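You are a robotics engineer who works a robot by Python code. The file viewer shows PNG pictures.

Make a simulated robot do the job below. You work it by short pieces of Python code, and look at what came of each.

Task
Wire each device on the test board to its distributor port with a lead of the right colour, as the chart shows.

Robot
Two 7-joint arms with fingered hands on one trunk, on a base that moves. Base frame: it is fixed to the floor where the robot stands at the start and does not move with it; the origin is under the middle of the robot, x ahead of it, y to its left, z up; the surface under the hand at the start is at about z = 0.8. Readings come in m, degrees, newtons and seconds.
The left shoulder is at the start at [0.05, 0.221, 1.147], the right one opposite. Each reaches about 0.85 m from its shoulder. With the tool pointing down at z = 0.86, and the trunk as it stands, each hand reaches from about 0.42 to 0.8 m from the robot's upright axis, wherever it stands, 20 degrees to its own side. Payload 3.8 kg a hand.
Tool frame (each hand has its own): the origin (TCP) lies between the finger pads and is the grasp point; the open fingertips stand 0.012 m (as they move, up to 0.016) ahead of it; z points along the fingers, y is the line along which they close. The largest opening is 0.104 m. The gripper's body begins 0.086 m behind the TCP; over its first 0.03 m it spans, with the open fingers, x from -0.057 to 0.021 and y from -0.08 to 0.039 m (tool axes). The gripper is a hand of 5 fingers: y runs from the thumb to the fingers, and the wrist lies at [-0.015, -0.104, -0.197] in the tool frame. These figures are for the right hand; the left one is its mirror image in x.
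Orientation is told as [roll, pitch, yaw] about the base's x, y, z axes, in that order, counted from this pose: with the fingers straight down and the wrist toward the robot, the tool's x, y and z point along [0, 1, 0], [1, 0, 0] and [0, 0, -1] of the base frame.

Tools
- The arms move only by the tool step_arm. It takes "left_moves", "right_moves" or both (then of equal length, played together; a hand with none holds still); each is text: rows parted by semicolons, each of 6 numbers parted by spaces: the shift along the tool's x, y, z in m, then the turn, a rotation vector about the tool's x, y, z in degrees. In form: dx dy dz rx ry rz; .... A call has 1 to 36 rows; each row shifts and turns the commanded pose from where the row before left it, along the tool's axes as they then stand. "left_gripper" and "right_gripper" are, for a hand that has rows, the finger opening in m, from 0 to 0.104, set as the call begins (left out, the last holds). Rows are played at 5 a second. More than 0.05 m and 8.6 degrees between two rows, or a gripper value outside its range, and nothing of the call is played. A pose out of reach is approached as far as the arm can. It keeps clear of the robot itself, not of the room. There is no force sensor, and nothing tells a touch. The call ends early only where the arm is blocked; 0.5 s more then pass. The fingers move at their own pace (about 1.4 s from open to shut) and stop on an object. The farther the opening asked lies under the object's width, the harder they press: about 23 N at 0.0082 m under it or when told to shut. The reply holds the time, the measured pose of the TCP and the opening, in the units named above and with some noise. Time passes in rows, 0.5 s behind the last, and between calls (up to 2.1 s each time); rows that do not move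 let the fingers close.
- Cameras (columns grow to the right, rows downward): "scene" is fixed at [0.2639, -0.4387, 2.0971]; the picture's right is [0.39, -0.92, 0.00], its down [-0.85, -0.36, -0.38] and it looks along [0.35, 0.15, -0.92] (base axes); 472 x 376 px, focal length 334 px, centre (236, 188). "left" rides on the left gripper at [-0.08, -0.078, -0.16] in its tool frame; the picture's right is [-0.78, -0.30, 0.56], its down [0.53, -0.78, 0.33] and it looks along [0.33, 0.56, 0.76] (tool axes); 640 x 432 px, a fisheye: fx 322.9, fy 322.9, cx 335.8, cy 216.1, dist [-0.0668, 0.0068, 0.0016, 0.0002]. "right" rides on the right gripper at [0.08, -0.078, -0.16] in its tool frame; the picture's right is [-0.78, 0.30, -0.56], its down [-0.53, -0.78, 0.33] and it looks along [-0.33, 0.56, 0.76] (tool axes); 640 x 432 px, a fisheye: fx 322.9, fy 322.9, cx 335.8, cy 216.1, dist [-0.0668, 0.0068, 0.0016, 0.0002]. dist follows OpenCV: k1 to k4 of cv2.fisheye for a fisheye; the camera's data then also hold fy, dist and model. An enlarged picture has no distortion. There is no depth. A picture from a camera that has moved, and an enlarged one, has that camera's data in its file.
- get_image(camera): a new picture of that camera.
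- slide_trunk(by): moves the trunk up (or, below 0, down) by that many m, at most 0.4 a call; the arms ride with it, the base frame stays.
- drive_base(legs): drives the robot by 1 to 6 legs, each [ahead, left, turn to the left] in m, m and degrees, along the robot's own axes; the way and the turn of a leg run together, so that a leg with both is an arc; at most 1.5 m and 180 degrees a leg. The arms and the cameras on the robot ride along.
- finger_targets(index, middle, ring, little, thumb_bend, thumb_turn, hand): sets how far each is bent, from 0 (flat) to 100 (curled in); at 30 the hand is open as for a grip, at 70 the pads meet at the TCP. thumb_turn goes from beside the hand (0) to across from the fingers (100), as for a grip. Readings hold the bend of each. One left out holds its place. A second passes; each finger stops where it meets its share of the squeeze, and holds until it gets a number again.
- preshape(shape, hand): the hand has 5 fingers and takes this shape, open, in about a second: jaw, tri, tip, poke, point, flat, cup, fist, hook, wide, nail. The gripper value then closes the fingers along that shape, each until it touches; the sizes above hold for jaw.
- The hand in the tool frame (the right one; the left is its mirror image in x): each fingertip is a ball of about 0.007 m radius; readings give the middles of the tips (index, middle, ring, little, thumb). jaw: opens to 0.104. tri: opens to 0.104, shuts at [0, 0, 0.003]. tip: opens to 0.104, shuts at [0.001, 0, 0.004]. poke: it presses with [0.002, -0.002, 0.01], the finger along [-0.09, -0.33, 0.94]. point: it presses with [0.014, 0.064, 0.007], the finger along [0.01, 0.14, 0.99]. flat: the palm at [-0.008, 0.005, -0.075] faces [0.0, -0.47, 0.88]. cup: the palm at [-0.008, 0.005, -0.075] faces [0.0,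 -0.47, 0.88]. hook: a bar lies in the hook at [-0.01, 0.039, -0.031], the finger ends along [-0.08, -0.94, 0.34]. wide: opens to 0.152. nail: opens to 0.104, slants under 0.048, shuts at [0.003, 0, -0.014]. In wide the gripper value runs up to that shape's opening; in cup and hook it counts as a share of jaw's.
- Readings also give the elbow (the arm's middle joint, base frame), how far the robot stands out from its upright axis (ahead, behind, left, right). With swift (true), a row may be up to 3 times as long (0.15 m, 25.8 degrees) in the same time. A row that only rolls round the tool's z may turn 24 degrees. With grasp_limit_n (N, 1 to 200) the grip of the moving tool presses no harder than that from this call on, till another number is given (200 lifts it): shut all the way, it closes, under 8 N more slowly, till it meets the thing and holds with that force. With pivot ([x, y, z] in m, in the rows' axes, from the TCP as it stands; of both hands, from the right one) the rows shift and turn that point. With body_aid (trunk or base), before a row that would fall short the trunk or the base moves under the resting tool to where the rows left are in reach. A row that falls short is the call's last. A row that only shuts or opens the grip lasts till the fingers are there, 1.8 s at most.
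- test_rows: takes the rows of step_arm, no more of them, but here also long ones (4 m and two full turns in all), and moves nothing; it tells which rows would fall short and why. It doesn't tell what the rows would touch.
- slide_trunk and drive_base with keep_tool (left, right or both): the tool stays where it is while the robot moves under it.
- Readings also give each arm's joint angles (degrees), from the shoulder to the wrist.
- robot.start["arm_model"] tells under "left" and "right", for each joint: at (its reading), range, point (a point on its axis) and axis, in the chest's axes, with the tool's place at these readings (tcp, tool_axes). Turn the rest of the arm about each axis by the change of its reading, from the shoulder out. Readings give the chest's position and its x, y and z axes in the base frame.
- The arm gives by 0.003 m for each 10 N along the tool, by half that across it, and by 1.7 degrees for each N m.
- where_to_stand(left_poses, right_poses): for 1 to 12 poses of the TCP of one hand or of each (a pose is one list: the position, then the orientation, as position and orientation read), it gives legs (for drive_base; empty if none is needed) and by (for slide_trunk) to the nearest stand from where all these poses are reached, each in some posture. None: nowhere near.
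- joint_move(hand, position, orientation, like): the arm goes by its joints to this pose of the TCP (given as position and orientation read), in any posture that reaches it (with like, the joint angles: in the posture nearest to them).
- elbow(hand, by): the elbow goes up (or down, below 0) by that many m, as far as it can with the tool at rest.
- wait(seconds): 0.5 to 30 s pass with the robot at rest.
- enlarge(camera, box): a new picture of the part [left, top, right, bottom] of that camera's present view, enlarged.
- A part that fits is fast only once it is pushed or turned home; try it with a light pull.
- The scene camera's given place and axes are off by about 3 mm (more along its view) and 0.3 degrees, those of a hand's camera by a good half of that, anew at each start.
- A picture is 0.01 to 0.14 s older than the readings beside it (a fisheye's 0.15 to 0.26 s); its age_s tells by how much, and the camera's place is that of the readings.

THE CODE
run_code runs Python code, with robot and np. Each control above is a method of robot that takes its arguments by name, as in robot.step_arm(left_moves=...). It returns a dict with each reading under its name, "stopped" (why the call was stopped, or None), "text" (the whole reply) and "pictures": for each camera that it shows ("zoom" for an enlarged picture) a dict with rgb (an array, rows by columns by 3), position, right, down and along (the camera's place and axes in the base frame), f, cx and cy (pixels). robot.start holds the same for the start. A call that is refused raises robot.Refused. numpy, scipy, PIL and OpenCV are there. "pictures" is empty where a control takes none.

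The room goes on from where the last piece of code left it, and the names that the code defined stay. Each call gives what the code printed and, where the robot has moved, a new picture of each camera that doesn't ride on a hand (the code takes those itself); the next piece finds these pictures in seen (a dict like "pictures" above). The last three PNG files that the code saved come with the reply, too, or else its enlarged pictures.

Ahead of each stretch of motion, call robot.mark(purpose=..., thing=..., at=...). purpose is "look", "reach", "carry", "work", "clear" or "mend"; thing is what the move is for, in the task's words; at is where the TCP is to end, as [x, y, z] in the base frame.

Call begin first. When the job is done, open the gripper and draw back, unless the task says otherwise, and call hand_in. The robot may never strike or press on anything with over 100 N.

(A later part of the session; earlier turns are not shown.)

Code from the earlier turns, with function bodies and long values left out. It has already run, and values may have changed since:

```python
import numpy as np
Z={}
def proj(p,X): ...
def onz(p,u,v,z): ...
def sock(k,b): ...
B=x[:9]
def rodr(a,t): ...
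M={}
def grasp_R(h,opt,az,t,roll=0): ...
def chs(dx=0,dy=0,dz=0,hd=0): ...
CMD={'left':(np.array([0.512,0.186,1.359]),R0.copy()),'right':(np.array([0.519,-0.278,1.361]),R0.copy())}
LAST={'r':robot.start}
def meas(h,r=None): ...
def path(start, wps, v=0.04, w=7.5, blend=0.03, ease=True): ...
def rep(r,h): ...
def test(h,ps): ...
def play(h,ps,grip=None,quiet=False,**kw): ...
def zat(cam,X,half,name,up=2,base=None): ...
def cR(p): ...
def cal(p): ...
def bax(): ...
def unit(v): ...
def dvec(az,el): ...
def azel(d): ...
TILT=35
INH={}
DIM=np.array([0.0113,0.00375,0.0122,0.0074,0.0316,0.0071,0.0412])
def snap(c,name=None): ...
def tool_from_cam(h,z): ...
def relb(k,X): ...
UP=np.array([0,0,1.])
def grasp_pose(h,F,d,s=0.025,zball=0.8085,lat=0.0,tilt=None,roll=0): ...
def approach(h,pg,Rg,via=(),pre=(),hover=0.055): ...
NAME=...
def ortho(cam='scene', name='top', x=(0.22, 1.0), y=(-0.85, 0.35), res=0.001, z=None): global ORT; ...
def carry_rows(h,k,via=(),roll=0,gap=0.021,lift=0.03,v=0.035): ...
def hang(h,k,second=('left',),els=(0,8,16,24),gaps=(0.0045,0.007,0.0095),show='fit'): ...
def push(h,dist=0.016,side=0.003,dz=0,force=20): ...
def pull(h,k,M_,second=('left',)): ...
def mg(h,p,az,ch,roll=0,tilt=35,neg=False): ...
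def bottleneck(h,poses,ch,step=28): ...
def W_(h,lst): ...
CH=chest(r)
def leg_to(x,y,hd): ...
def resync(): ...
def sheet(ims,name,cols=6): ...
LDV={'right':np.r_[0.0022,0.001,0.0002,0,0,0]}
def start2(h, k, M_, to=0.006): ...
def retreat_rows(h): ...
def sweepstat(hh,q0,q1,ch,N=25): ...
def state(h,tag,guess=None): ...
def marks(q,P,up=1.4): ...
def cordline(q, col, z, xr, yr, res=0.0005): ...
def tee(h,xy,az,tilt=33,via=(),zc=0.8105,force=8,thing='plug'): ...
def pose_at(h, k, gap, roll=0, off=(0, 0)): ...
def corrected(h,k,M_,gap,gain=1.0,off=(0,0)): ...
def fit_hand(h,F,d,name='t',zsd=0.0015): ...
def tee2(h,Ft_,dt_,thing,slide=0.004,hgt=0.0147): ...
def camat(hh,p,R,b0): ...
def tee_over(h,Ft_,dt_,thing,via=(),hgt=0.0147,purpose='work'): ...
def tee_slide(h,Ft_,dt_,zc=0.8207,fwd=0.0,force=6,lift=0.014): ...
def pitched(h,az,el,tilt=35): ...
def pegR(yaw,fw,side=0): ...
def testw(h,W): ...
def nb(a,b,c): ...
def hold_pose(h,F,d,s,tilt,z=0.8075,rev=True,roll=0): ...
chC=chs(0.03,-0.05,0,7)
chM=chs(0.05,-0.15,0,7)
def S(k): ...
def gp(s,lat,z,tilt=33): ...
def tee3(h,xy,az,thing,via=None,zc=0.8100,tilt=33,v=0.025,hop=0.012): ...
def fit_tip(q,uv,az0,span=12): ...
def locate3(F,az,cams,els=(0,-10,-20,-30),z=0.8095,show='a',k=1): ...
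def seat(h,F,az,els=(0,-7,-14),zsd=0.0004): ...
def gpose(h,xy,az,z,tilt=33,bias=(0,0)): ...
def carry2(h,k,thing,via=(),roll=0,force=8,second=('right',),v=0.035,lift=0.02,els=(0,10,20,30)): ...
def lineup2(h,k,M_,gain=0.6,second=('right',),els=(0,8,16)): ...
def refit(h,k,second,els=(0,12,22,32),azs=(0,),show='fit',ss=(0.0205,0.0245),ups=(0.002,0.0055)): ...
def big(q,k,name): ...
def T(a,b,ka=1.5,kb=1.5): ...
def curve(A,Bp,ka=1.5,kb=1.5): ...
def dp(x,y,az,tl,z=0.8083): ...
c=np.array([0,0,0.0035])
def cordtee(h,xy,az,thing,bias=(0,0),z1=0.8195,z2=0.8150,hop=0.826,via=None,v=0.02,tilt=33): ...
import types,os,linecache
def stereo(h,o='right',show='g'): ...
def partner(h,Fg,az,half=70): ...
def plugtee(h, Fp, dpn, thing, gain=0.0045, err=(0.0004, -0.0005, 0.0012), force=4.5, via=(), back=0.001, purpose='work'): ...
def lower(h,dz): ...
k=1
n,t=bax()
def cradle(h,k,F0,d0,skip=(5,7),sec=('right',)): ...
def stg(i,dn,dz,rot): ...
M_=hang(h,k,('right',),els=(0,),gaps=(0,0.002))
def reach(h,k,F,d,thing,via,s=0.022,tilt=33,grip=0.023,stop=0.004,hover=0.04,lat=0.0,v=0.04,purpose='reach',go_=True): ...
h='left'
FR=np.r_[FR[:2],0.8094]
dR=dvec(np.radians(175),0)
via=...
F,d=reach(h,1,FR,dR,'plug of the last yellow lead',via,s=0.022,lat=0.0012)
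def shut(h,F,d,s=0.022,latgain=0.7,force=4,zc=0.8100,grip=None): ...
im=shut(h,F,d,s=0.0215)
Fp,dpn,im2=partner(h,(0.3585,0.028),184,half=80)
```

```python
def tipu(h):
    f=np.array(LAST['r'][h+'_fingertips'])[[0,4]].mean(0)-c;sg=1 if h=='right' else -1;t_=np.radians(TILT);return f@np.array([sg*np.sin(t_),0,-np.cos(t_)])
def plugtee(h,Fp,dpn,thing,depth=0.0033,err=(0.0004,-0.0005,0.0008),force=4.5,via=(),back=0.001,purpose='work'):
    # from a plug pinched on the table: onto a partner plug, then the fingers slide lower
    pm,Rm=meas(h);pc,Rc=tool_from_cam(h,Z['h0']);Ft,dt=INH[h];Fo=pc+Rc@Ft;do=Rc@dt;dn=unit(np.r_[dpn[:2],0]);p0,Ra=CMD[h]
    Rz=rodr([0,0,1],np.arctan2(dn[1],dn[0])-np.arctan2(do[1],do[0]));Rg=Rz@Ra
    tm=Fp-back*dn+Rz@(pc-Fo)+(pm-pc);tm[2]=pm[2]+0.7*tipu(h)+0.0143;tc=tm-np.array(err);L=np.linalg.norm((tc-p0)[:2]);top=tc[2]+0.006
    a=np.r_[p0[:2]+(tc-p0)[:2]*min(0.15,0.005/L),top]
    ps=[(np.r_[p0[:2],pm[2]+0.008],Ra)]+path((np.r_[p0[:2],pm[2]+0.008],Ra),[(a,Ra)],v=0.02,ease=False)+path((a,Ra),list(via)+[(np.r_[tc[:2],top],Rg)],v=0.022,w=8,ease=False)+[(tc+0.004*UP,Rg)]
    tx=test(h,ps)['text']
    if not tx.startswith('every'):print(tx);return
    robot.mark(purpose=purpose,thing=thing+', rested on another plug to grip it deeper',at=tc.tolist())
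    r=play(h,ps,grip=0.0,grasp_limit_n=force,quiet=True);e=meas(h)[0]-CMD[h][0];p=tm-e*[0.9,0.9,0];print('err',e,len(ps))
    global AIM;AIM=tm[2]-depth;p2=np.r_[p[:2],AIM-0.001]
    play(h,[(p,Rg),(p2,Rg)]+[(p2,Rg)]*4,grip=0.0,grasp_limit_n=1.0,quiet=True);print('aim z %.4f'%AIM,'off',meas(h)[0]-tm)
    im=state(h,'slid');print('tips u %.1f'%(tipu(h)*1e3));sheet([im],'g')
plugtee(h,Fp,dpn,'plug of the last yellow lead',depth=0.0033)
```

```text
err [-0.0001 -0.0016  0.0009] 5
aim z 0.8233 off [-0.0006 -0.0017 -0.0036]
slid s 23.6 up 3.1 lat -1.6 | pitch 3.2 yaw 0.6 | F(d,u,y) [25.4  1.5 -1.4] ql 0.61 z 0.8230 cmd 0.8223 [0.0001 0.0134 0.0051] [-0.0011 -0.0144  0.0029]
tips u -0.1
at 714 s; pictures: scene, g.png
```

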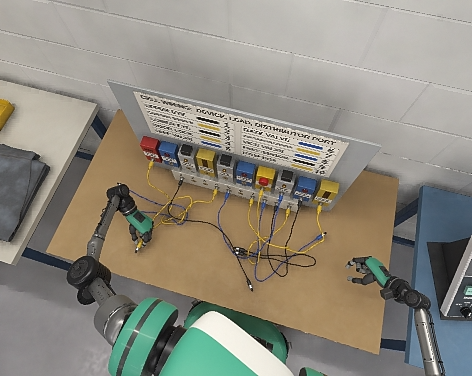

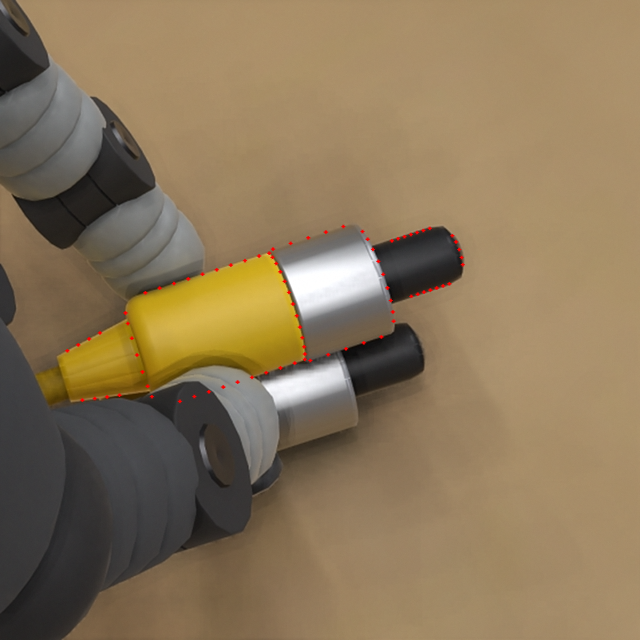

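```python
def lower(h,dz,nrow=4):
    p0,Ra=CMD[h];p2=p0-dz*UP;play(h,[(p2,Ra)]*nrow,grip=0.0,grasp_limit_n=1.0,quiet=True);im=state(h,'slid');print('tips u %.1f'%(tipu(h)*1e3));sheet([im],'g')
lower(h,0.0012)
k=2
via=[(np.array([0.41,-0.03,0.875]),grasp_R(h,'B',-135,32,0)),(np.array([0.48,-0.085,0.90]),grasp_R(h,'B',-70,32,0)),(np.array([0.57,-0.10,0.905]),grasp_R(h,'B',-10,33,0)),(np.array([0.622,-0.08,0.89]),grasp_R(h,'B',7,34,0))]
ps=carry_rows(h,k,via,-5,v=0.035,lift=0.02);print(len(ps),test(h,ps)['text'])
big(zat('right',(0.55,-0.03,0.85),48,'t',0),1.5,'b');big(zat('scene',(0.55,-0.05,0.84),42,'t',0),2.2,'a')
```

```text
slid s 23.7 up 5.6 lat -2.0 | pitch 3.6 yaw -0.3 | F(d,u,y) [25.3  4.2 -2.1] ql 0.62 z 0.8224 cmd 0.8211 [-0.0015  0.0118  0.0051] [-0.0011 -0.0144  0.0029]
tips u 0.3
32 every row is in reach
left fingertips at the last pose, as now bent (base frame): [[0.651, -0.052, 0.847], [0.617, -0.076, 0.886], [0.598, -0.082, 0.884], [0.586, -0.084, 0.882], [0.653, -0.078, 0.847]]
at 715 s; pictures: scene, g.png, b.png, a.png
```

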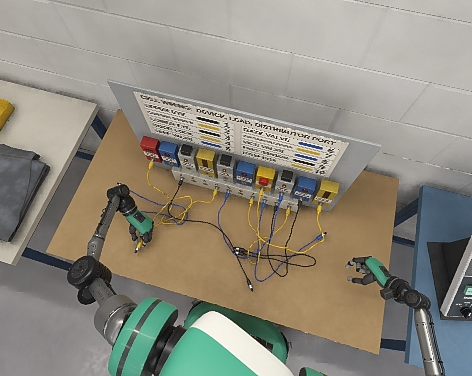

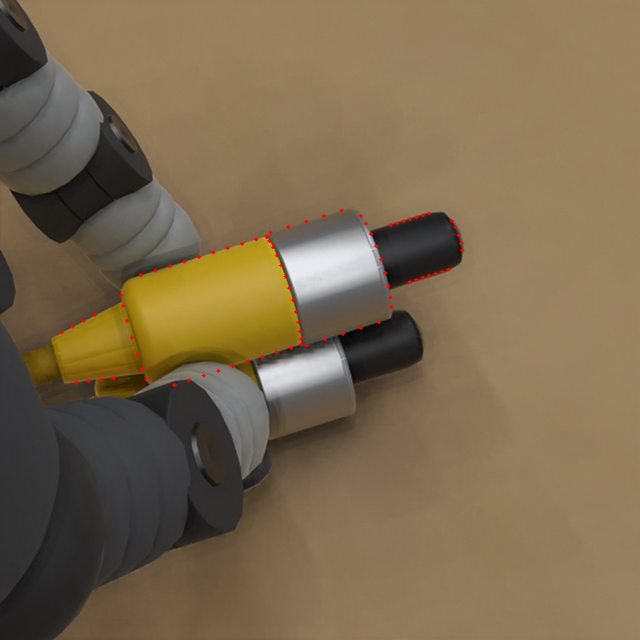

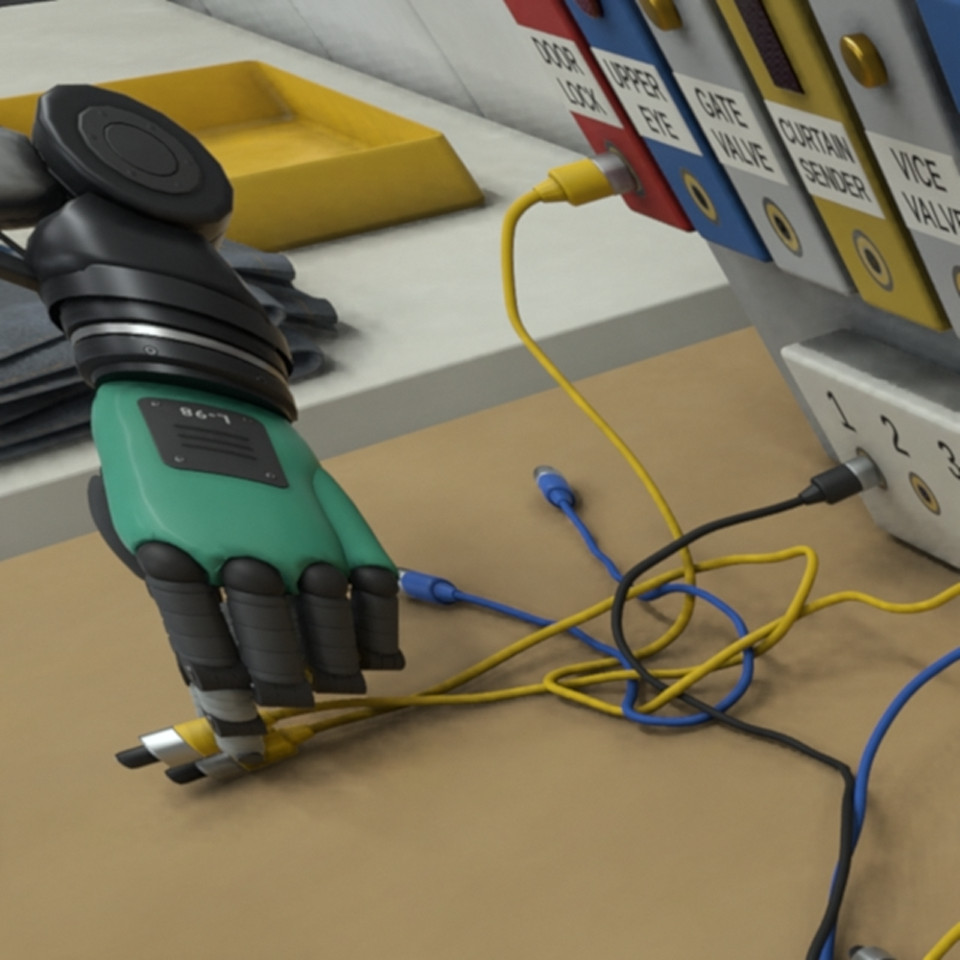

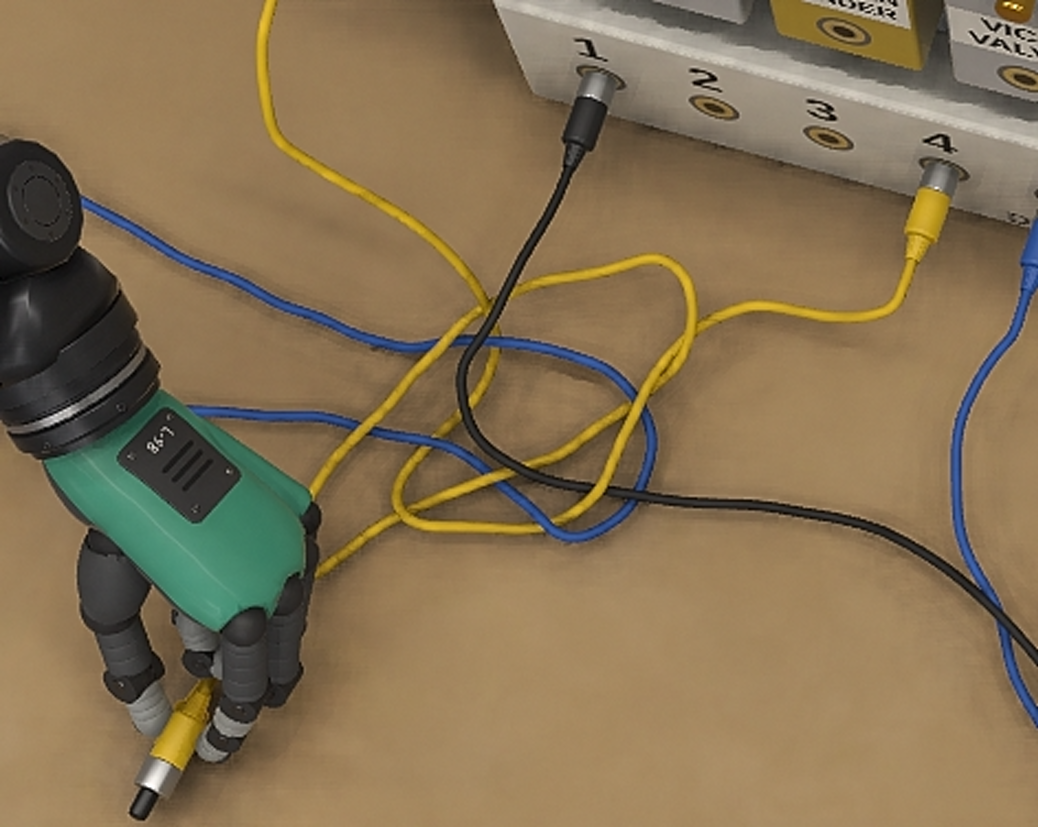

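```python
via=[(np.array([0.395,-0.055,0.868]),grasp_R(h,'B',-140,32,0)),(np.array([0.48,-0.12,0.885]),grasp_R(h,'B',-78,32,0)),(np.array([0.57,-0.125,0.895]),grasp_R(h,'B',-25,33,0)),(np.array([0.622,-0.085,0.888]),grasp_R(h,'B',5,34,3))]
INH[h]=(INH[h][0]-0.0015*np.array([-np.sin(np.radians(35)),0,-np.cos(np.radians(35))]),INH[h][1])
M_=carry2(h,k,'yellow lead',via=via,roll=-5,force=7,lift=0.02)
```

```text
31 every row is in reach
left t 722.3 pos [ 0.6493 -0.0652  0.8505] err mm [ 0.7 -1.2  0.2] rot [ 0.  -0.   0.3] open 0.0109 q [12.9, 12.0, -4.8, 94.4, -35.2, -82.5, 110.8] 
tips [-0.0012  0.0115  0.0042] [-0.0011 -0.0144  0.0029]
ring [-17.3   1.6   4.6] tip [-6.1  1.8  6.6] az/el [ 1.3 10.1] ql 0.46 s 24.8 up 3.9 lat -1.1 | pitch 12.1 yaw 1.4 | F(d,u,y) [25.4  6.3 -0.5] | tool-cmd [4.1 1.1 1.2]
at 722 s; pictures: scene, fit.png
```

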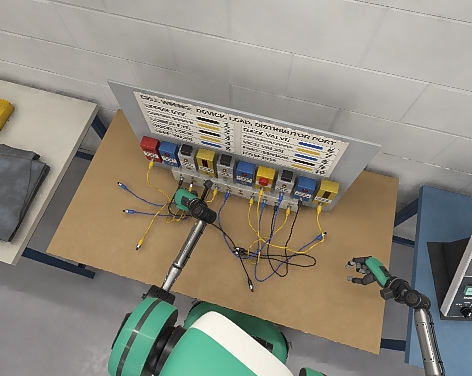

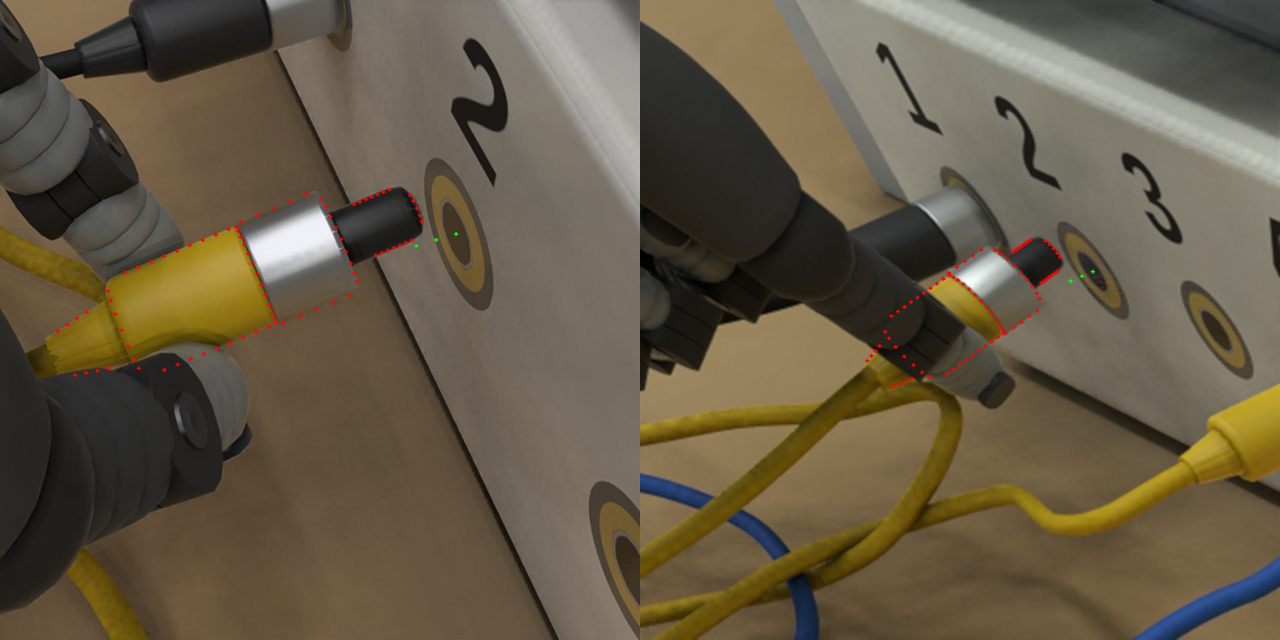

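```python
def feed(h,k,M_,second,els=(0,8,16)):
    M_=lineup2(h,k,M_,second=second,els=els);tp=relb(k,M_[0]+DIM[0]*M_[1])
    if abs(tp[1])<2.2 and abs(tp[2])<2.2 and -5<tp[0]<0.5:
        start2(h,k,M_);M_=hang(h,k,second,els=(0,8),gaps=(.0045,.007,.0095))
    else:print('NOT FED')
    return M_
M_=feed(h,k,M_,('right',))
```

```text
ring [-16.1   0.6  -1.8] tip [-4.9  1.   0. ] az/el [2.1 9.4] ql 0.49 s 24.6 up 4.4 lat -1.3 | pitch 11.3 yaw 2.6 | F(d,u,y) [25.3  6.3 -0.2] | tool-cmd [2.  1.4 1.3]
right anchor [3] [-0.5  0.6  1.5] [0.04 0.08 0.12] cost 0.0
ring [-8.3  0.4 -0.3] az/el [-1.2  1.3] ql 0.55 s 22.5 up 3.9 lat -1.0 | pitch 3.6 yaw -1.4 | F(d,u,y) [24.2  2.5 -1.6] | tool-cmd [1.4 1.9 0.9]
at 725 s; pictures: scene, fit.png
```

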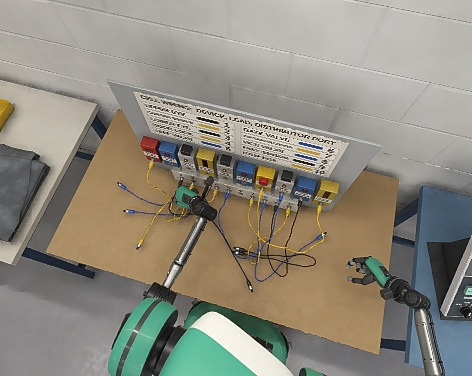

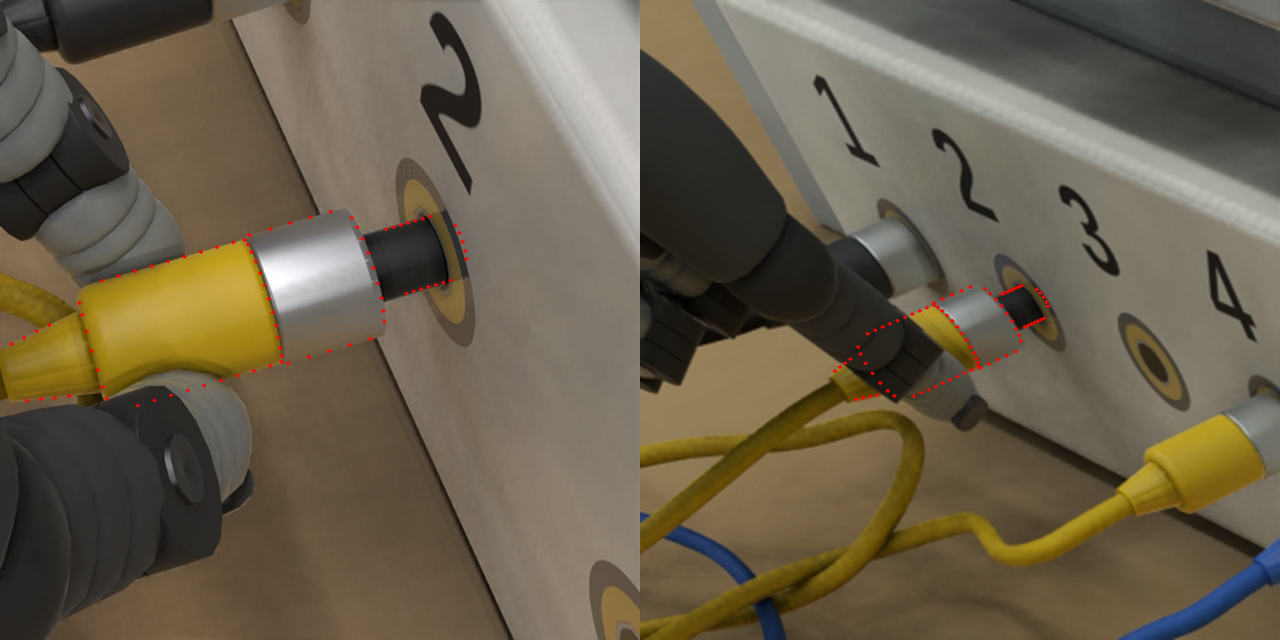

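```python
r=push(h,0.0175,side=0.005,dz=0.001,force=17);M_=hang(h,k,('right',),els=(0,),gaps=(0,0.002,0.0045))
```

```text
left t 726.1 pos [ 0.6716 -0.0642  0.8506] err mm [-8.1  2.1  0. ] rot [-0.3  0.6  1.1] open 0.0092 q [18.1, 11.1, -5.2, 87.8, -35.6, -81.3, 110.7] 
right anchor [3] [-0.5  0.5  1.2] [-0.04  0.1   0.1 ] cost 0.1
ring [ 0.3  0.2 -0.3] az/el [ 0.7 -1.2] ql 0.36 s 19.0 up 3.9 lat 0.3 | pitch 1.4 yaw -0.0 | F(d,u,y) [20.9  1.5  0.3] | tool-cmd [-4.3  4.7  0.8]
at 726 s; pictures: scene, fit.png
```

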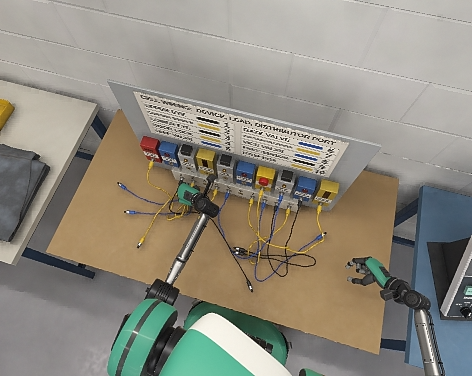

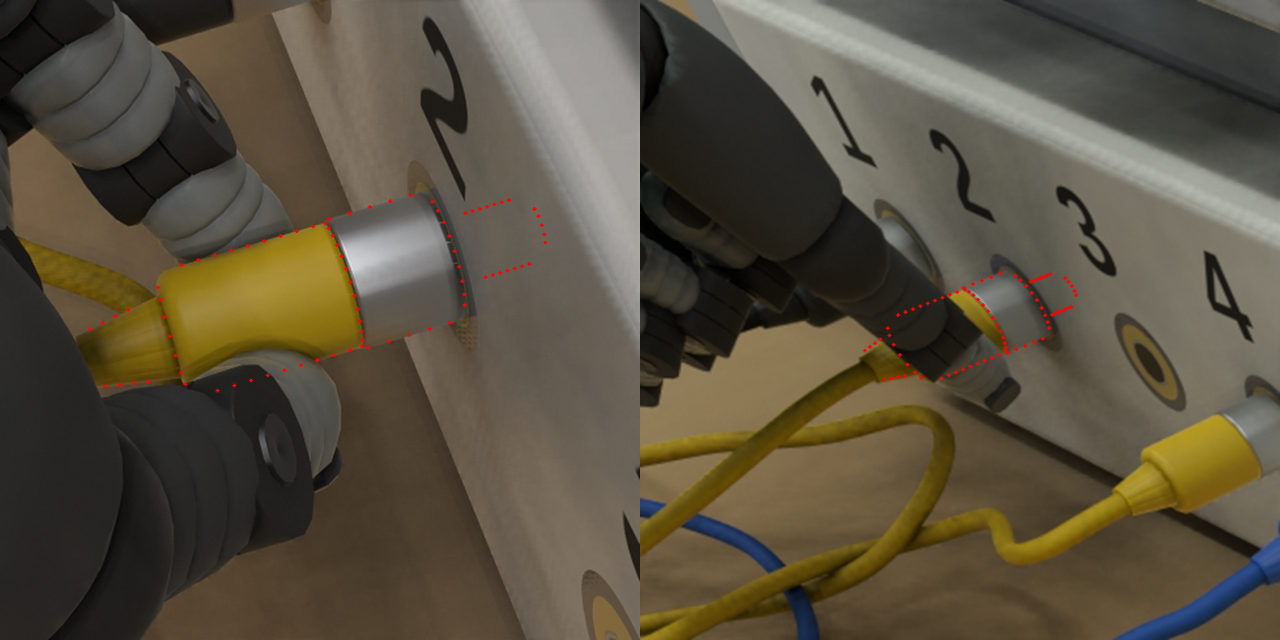

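```python
M2=pull(h,k,M_,('right',));ortho('scene','top',x=(0.22,0.82),y=(-0.8,0.4));big(zat('right',(0.55,-0.03,0.85),48,'t',0),1.5,'b')
```

```text
left t 727.3 pos [ 0.6693 -0.0634  0.8504] err mm [0.7 0.9 0.2] rot [-0.2  0.1  0.7] open 0.0095 q [16.6, 12.2, -5.7, 90.0, -34.6, -81.5, 111.0] 
right anchor [3] [-0.   0.3  1.1] [-0.07  0.06 -0.02] cost 0.1
ring [ 0.2  0.  -0.1] az/el [ 1.6 -1.7] ql 0.36 s 21.4 up 4.6 lat -0.7 | pitch 0.3 yaw 1.3 | F(d,u,y) [23.3  1.8 -0.1] | tool-cmd [4.  1.8 1. ]
HOLDS
at 727 s; pictures: scene, a.png, top.png, b.png
```

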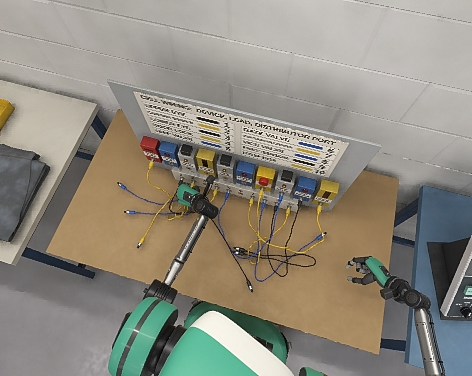

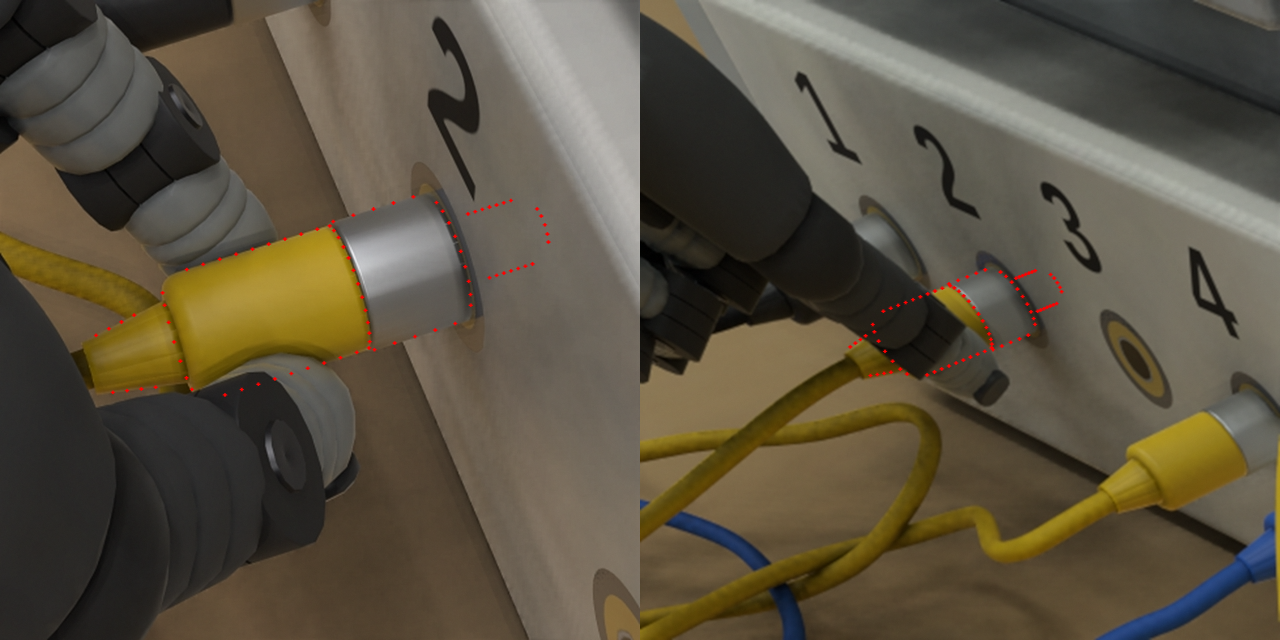

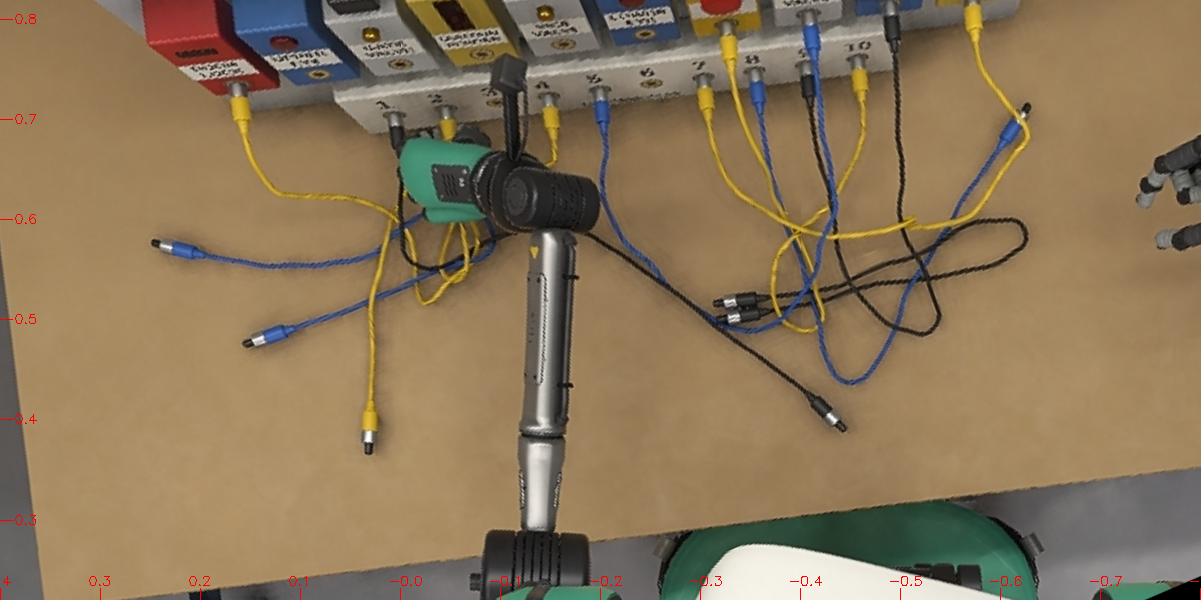

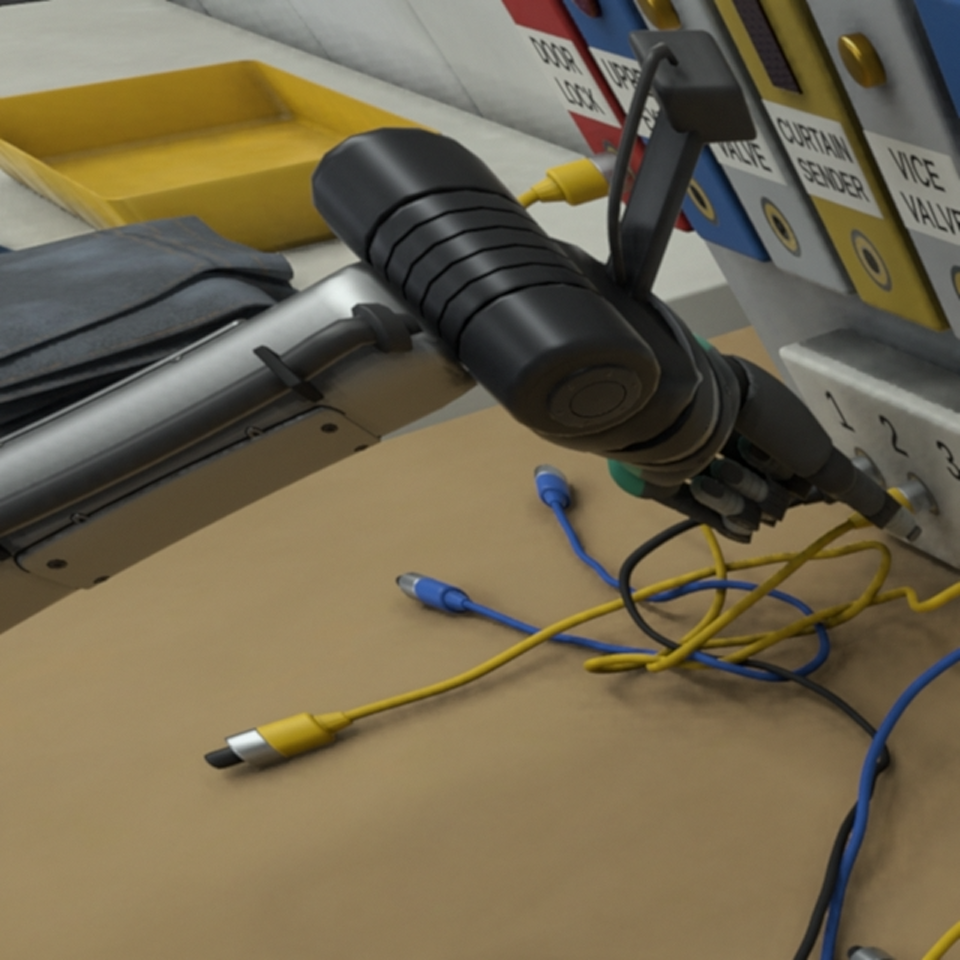

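```python
print(LAST['r']['stands out'],LAST['r']['robot x, y, heading'],LAST['r']['chest position'],CH[0],chC[0],chM[0])
picks=dict(k2=((0.505,-0.35,0.81),95),k1a=((0.412,-0.419,0.81),-133),k1a2=((0.42,-0.35,0.81),-80),b3U=((0.46,-0.45,0.81),-35),b21=((0.567,0.216,0.81),75),b22=((0.487,0.126,0.81),108),y2L=((0.40,0.03,0.81),178))
socks={k_:(sock(k_,B)-0.025*n,7) for k_ in(3,6,'UPPER','GATE','SENDER','VICE','LOWER')}
print(list(picks),list(socks))
for st in[(0.03,-0.05,7),(0.05,-0.15,7),(0.06,-0.08,7),(0.06,0.0,0),(0.06,0.05,-10),(0.05,-0.1,0),(0.06,-0.12,15),(0.05,0.0,7)]:
    ch=chs(st[0],st[1],0,st[2]);print(st,[round(mg('right',p_,a,ch,tilt=33)) for p_,a in picks.values()],[round(mg('right',p_,a,ch,tilt=34,neg=True)) for p_,a in socks.values()],'L',[round(mg('left',p_,a,ch,tilt=33)) for p_,a in picks.values()],[round(mg('left',p_,a,ch,tilt=34,neg=True)) for p_,a in socks.values()])
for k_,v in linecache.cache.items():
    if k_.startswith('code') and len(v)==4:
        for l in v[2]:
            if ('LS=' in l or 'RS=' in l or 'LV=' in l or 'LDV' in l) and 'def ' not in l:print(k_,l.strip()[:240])
```

```text
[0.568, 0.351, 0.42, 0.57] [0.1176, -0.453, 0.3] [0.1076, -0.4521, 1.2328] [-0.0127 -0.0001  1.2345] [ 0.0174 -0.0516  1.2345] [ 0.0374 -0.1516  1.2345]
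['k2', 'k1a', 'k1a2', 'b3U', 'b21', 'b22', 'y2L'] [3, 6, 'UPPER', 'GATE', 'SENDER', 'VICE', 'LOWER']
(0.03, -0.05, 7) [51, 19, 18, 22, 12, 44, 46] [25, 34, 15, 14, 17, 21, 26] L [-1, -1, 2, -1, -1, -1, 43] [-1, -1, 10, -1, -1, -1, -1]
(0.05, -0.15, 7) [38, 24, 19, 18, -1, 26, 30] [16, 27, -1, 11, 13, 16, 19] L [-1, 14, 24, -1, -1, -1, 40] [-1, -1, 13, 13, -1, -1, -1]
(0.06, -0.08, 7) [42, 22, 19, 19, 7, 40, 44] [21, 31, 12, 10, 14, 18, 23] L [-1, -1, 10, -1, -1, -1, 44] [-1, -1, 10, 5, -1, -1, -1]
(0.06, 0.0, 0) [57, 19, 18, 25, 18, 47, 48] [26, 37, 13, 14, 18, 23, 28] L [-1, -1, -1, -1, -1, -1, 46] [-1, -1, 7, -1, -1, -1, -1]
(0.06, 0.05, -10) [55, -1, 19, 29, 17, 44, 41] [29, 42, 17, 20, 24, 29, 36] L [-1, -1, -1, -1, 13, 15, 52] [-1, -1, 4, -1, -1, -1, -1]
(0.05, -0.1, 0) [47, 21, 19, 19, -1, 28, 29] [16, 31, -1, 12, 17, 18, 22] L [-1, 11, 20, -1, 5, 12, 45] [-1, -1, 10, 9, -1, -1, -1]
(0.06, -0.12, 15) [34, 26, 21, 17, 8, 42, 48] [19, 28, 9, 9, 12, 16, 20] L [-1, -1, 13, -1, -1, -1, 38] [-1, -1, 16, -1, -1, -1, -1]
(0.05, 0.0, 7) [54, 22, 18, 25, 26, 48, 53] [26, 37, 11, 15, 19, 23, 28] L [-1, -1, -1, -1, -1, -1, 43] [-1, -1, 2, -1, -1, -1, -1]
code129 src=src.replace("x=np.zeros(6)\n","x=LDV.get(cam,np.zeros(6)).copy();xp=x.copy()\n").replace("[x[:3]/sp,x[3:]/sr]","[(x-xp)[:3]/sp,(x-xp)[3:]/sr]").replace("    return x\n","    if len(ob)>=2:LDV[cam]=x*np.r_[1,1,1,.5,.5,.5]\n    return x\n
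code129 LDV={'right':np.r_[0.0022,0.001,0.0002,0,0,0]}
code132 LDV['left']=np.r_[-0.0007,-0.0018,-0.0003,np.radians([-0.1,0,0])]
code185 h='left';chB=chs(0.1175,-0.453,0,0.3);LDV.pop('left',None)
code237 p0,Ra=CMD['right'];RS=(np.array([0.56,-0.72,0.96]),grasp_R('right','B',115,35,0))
at 727 s; pictures: none, as the robot has not moved
```

```python
def lin(a,b,N=None):
    N=N or max(3,int(abs(a[1]-b[1])/12)+2);return [(np.array(a[0])+(np.array(b[0])-np.array(a[0]))*s+[0,0,0.04*np.sin(np.pi*s)],a[1]+(b[1]-a[1])*s,0) for s in np.linspace(0,1,N)]
tr=dict(k2_3=(picks['k2'],socks[3]),b21_6=(picks['b21'],socks[6]),b22_G=(picks['b22'],socks['GATE']),y2L=(picks['y2L'],socks['SENDER']),k1a=(picks['k1a'],socks['UPPER']),k1a_=((picks['k1a'][0],227),socks['UPPER']),k1a2=(picks['k1a2'],socks['UPPER']),b3=(picks['b3U'],socks['VICE']),k2a=(picks['k2'],socks['LOWER']))
print(list(tr))
def bn(h,a,b,ch):
    l=lin(a,b);return round(bottleneck(h,W_(h,l[::-1]),ch))
for st in[(0.05,0.0,7),(0.045,-0.01,3),(0.05,0.02,0),(0.04,0.03,3),(0.03,0.02,7)]:
    ch=chs(st[0],st[1],0,st[2]);print(st,[bn('right',a,b,ch) for a,b in tr.values()],[round(mg('left',(0.46,0.35,0.95),a,ch)) for a in(-100,-88)])
def vcam(h,p,R):
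    q=dict(snap(h)[0]);sg=1 if h=='right' else -1
    q['position']=p+R@np.array([sg*0.08,-0.078,-0.16]);p_,R_=meas(h)
    for a in('right','down','along'):q[a]=R@R_.T@np.array(q[a])
    return q
for az in(-100,-88,-78):
    q=vcam('left',np.array([0.45,0.35,0.95]),grasp_R('left','B',az,35,0));print(az,[np.round(proj(q,sock(k_,B))).tolist() for k_ in(3,6,'UPPER','LOWER')],np.round(proj(q,np.array([0.5,-0.35,0.81]))))
print(LAST['r']['right_joint angles'],M['right']['rng'].tolist())
```

```text
['k2_3', 'b21_6', 'b22_G', 'y2L', 'k1a', 'k1a_', 'k1a2', 'b3', 'k2a']
(0.05, 0.0, 7) [26, 27, 15, 19, -1, 11, -1, 21, 28] [44, 36]
(0.045, -0.01, 3) [27, 19, 15, 18, -1, 13, -1, 20, 28] [44, 35]
(0.05, 0.02, 0) [28, 22, 16, 20, -1, 12, 1, 22, 30] [36, 28]
(0.04, 0.03, 3) [29, 27, 17, 21, -1, 11, 1, 22, 31] [38, 31]
(0.03, 0.02, 7) [29, 30, 17, 21, -1, 13, 2, 23, 31] [45, 37]
-100 [[489.0, 80.0], [520.0, 70.0], [463.0, 35.0], [534.0, 28.0]] [597. 136.]
-88 [[537.0, 106.0], [571.0, 101.0], [515.0, 56.0], [589.0, 60.0]] [636. 181.]
-78 [[574.0, 135.0], [608.0, 134.0], [557.0, 80.0], [631.0, 94.0]] [663. 225.]
[32.7, 79.2, -42.1, 101.7, 121.4, -48.5, -13.9] [[-66.0, 170.0], [-23.0, 147.0], [-147.0, 147.0], [2.0, 144.0], [-164.0, 164.0], [-115.0, 115.0], [-172.0, 172.0]]
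at 727 s; pictures: none, as the robot has not moved
```

```python
h='left';n,t=bax();ST=(0.04,0.02,5);lg=leg_to(*ST);print(lg)
x0,y0,h0=LAST['r']['robot x, y, heading'];Rz=rodr([0,0,1],np.radians(ST[2]-h0))
def ride(p,inv=False):
    a=np.array([x0,y0,0]);b=np.array([ST[0],ST[1],0]);return a+Rz.T@(p-b) if inv else b+Rz@(p-a)
LS=(np.array([0.44,0.36,0.955]),grasp_R('left','B',-92,35,0));pl=ride(LS[0],True);Rl=Rz.T@LS[1];print(pl,ride(CMD['right'][0]))
pre,wp=retreat_rows(h);pre=[(p+0.002*n,R) for p,R in pre]
ps=pre+path(pre[-1],[wp,(np.array([0.575,-0.105,0.935]),grasp_R(h,'B',-25,35,0)),(pl,Rl)],v=0.035,blend=0.02);tx=test(h,ps)['text'];print(len(ps),tx.split('\n')[0])
if tx.startswith('every'):
    robot.mark(purpose='clear',thing='plug in port 2',at=pl.tolist())
    play(h,ps[:2],grip=0.023,quiet=True);play(h,ps[2:]+[ps[-1]])
    big(zat('right',(0.57,-0.04,0.84),36,'t',0),1.5,'b');big(zat('left',(0.58,-0.04,0.83),140,'t',0),1.5,'a')
```

```text
[-0.0557, 0.4762, 4.7]
[ 0.5441 -0.1469  0.955 ] [ 0.5028 -0.2099  0.96  ]
18 every row is in reach
left t 731.9 pos [ 0.5459 -0.1474  0.9566] err mm [ 1.8 -0.5  1.6] rot [-0.2 -0.2  0.3] open 0.0204 q [-10.5, 52.3, 16.7, 111.3, 86.3, -62.6, 7.9]
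at 732 s; pictures: scene, b.png, a.png
```

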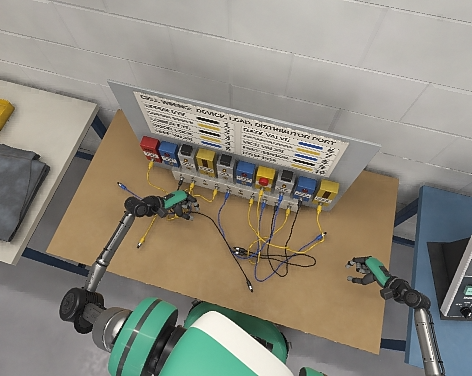

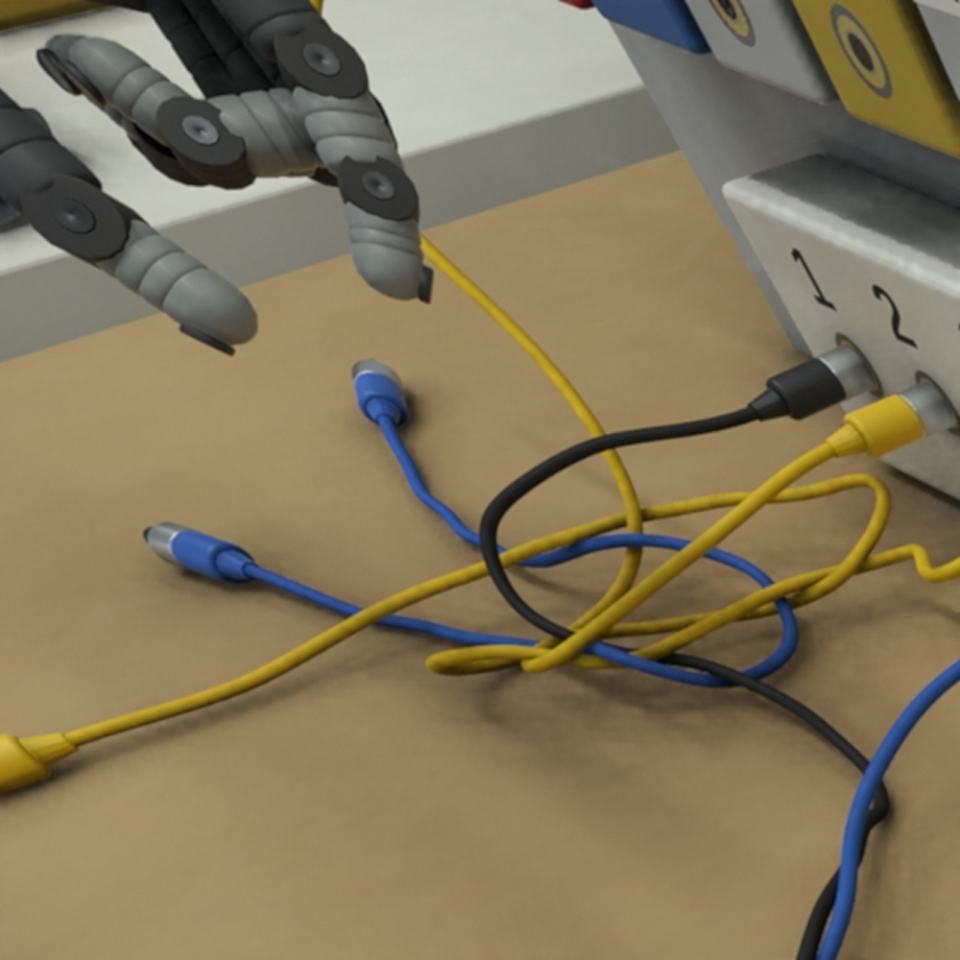

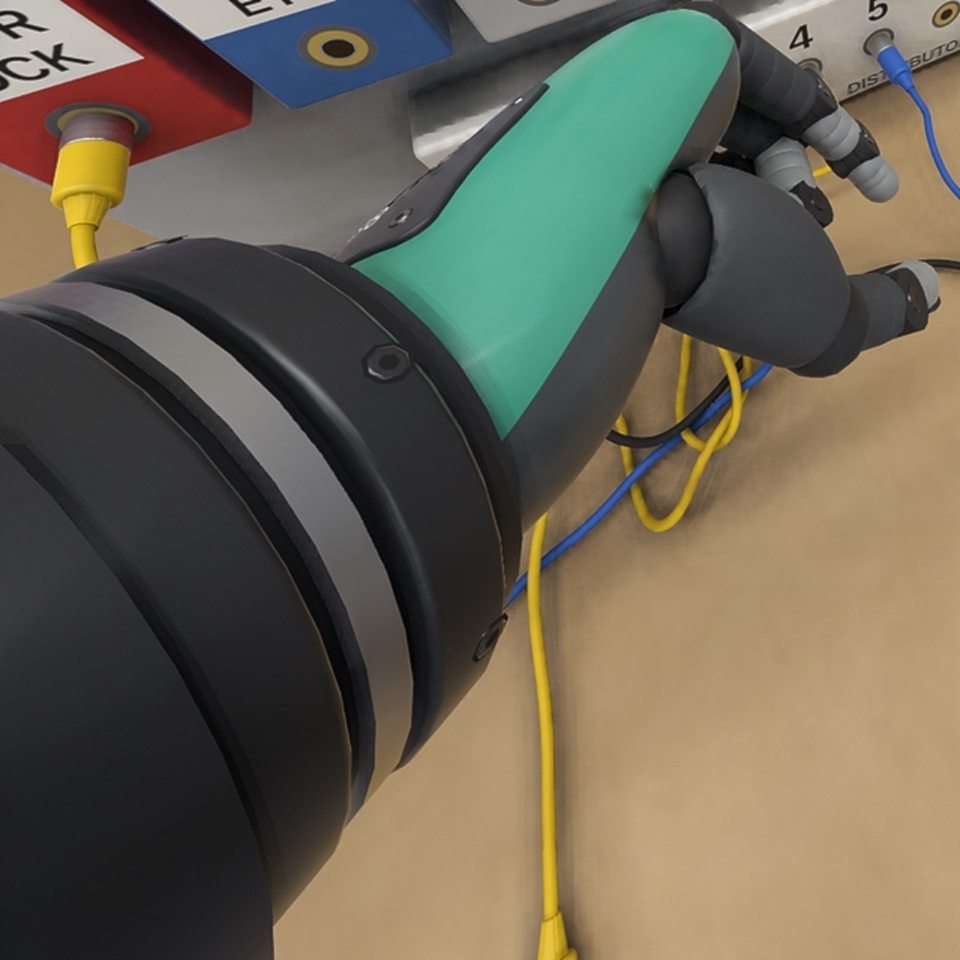

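```python
robot.mark(purpose='reach',thing='plug of the last black lead',at=[0.505,-0.35,0.812])
r=robot.drive_base(legs=[lg]);LAST['r']=r;print(r['stopped'],r['robot x, y, heading']);resync();rep(r,'left');rep(r,'right');LDV.pop('left',None);LDV.pop('right',None)
x0,y0,h0=r['robot x, y, heading'];chD=chs(x0,y0,0,h0)
qa=cal(zat('scene',(0.57,-0.02,0.83),40,'t',0));big(qa,2.2,'a');qb=cal(zat('left',(0.58,-0.03,0.83),60,'t',0));big(qb,1.5,'b');qc=cal(zat('right',(0.58,-0.03,0.83),110,'t',0));big(qc,1.5,'c')
```

```text
None [0.0418, 0.0182, 5.5]
left t 735.7 pos [0.4367 0.3615 0.9554] err mm [0. 0. 0.] rot [0. 0. 0.] open 0.0204 q [-10.6, 52.2, 16.8, 111.3, 86.2, -62.5, 8.1] 
right t 735.7 pos [ 0.5014 -0.2051  0.9597] err mm [0. 0. 0.] rot [0. 0. 0.] open 0.0237 q [32.7, 79.2, -42.1, 101.7, 121.4, -48.5, -14.0]
at 736 s; pictures: scene, a.png, b.png, c.png
```

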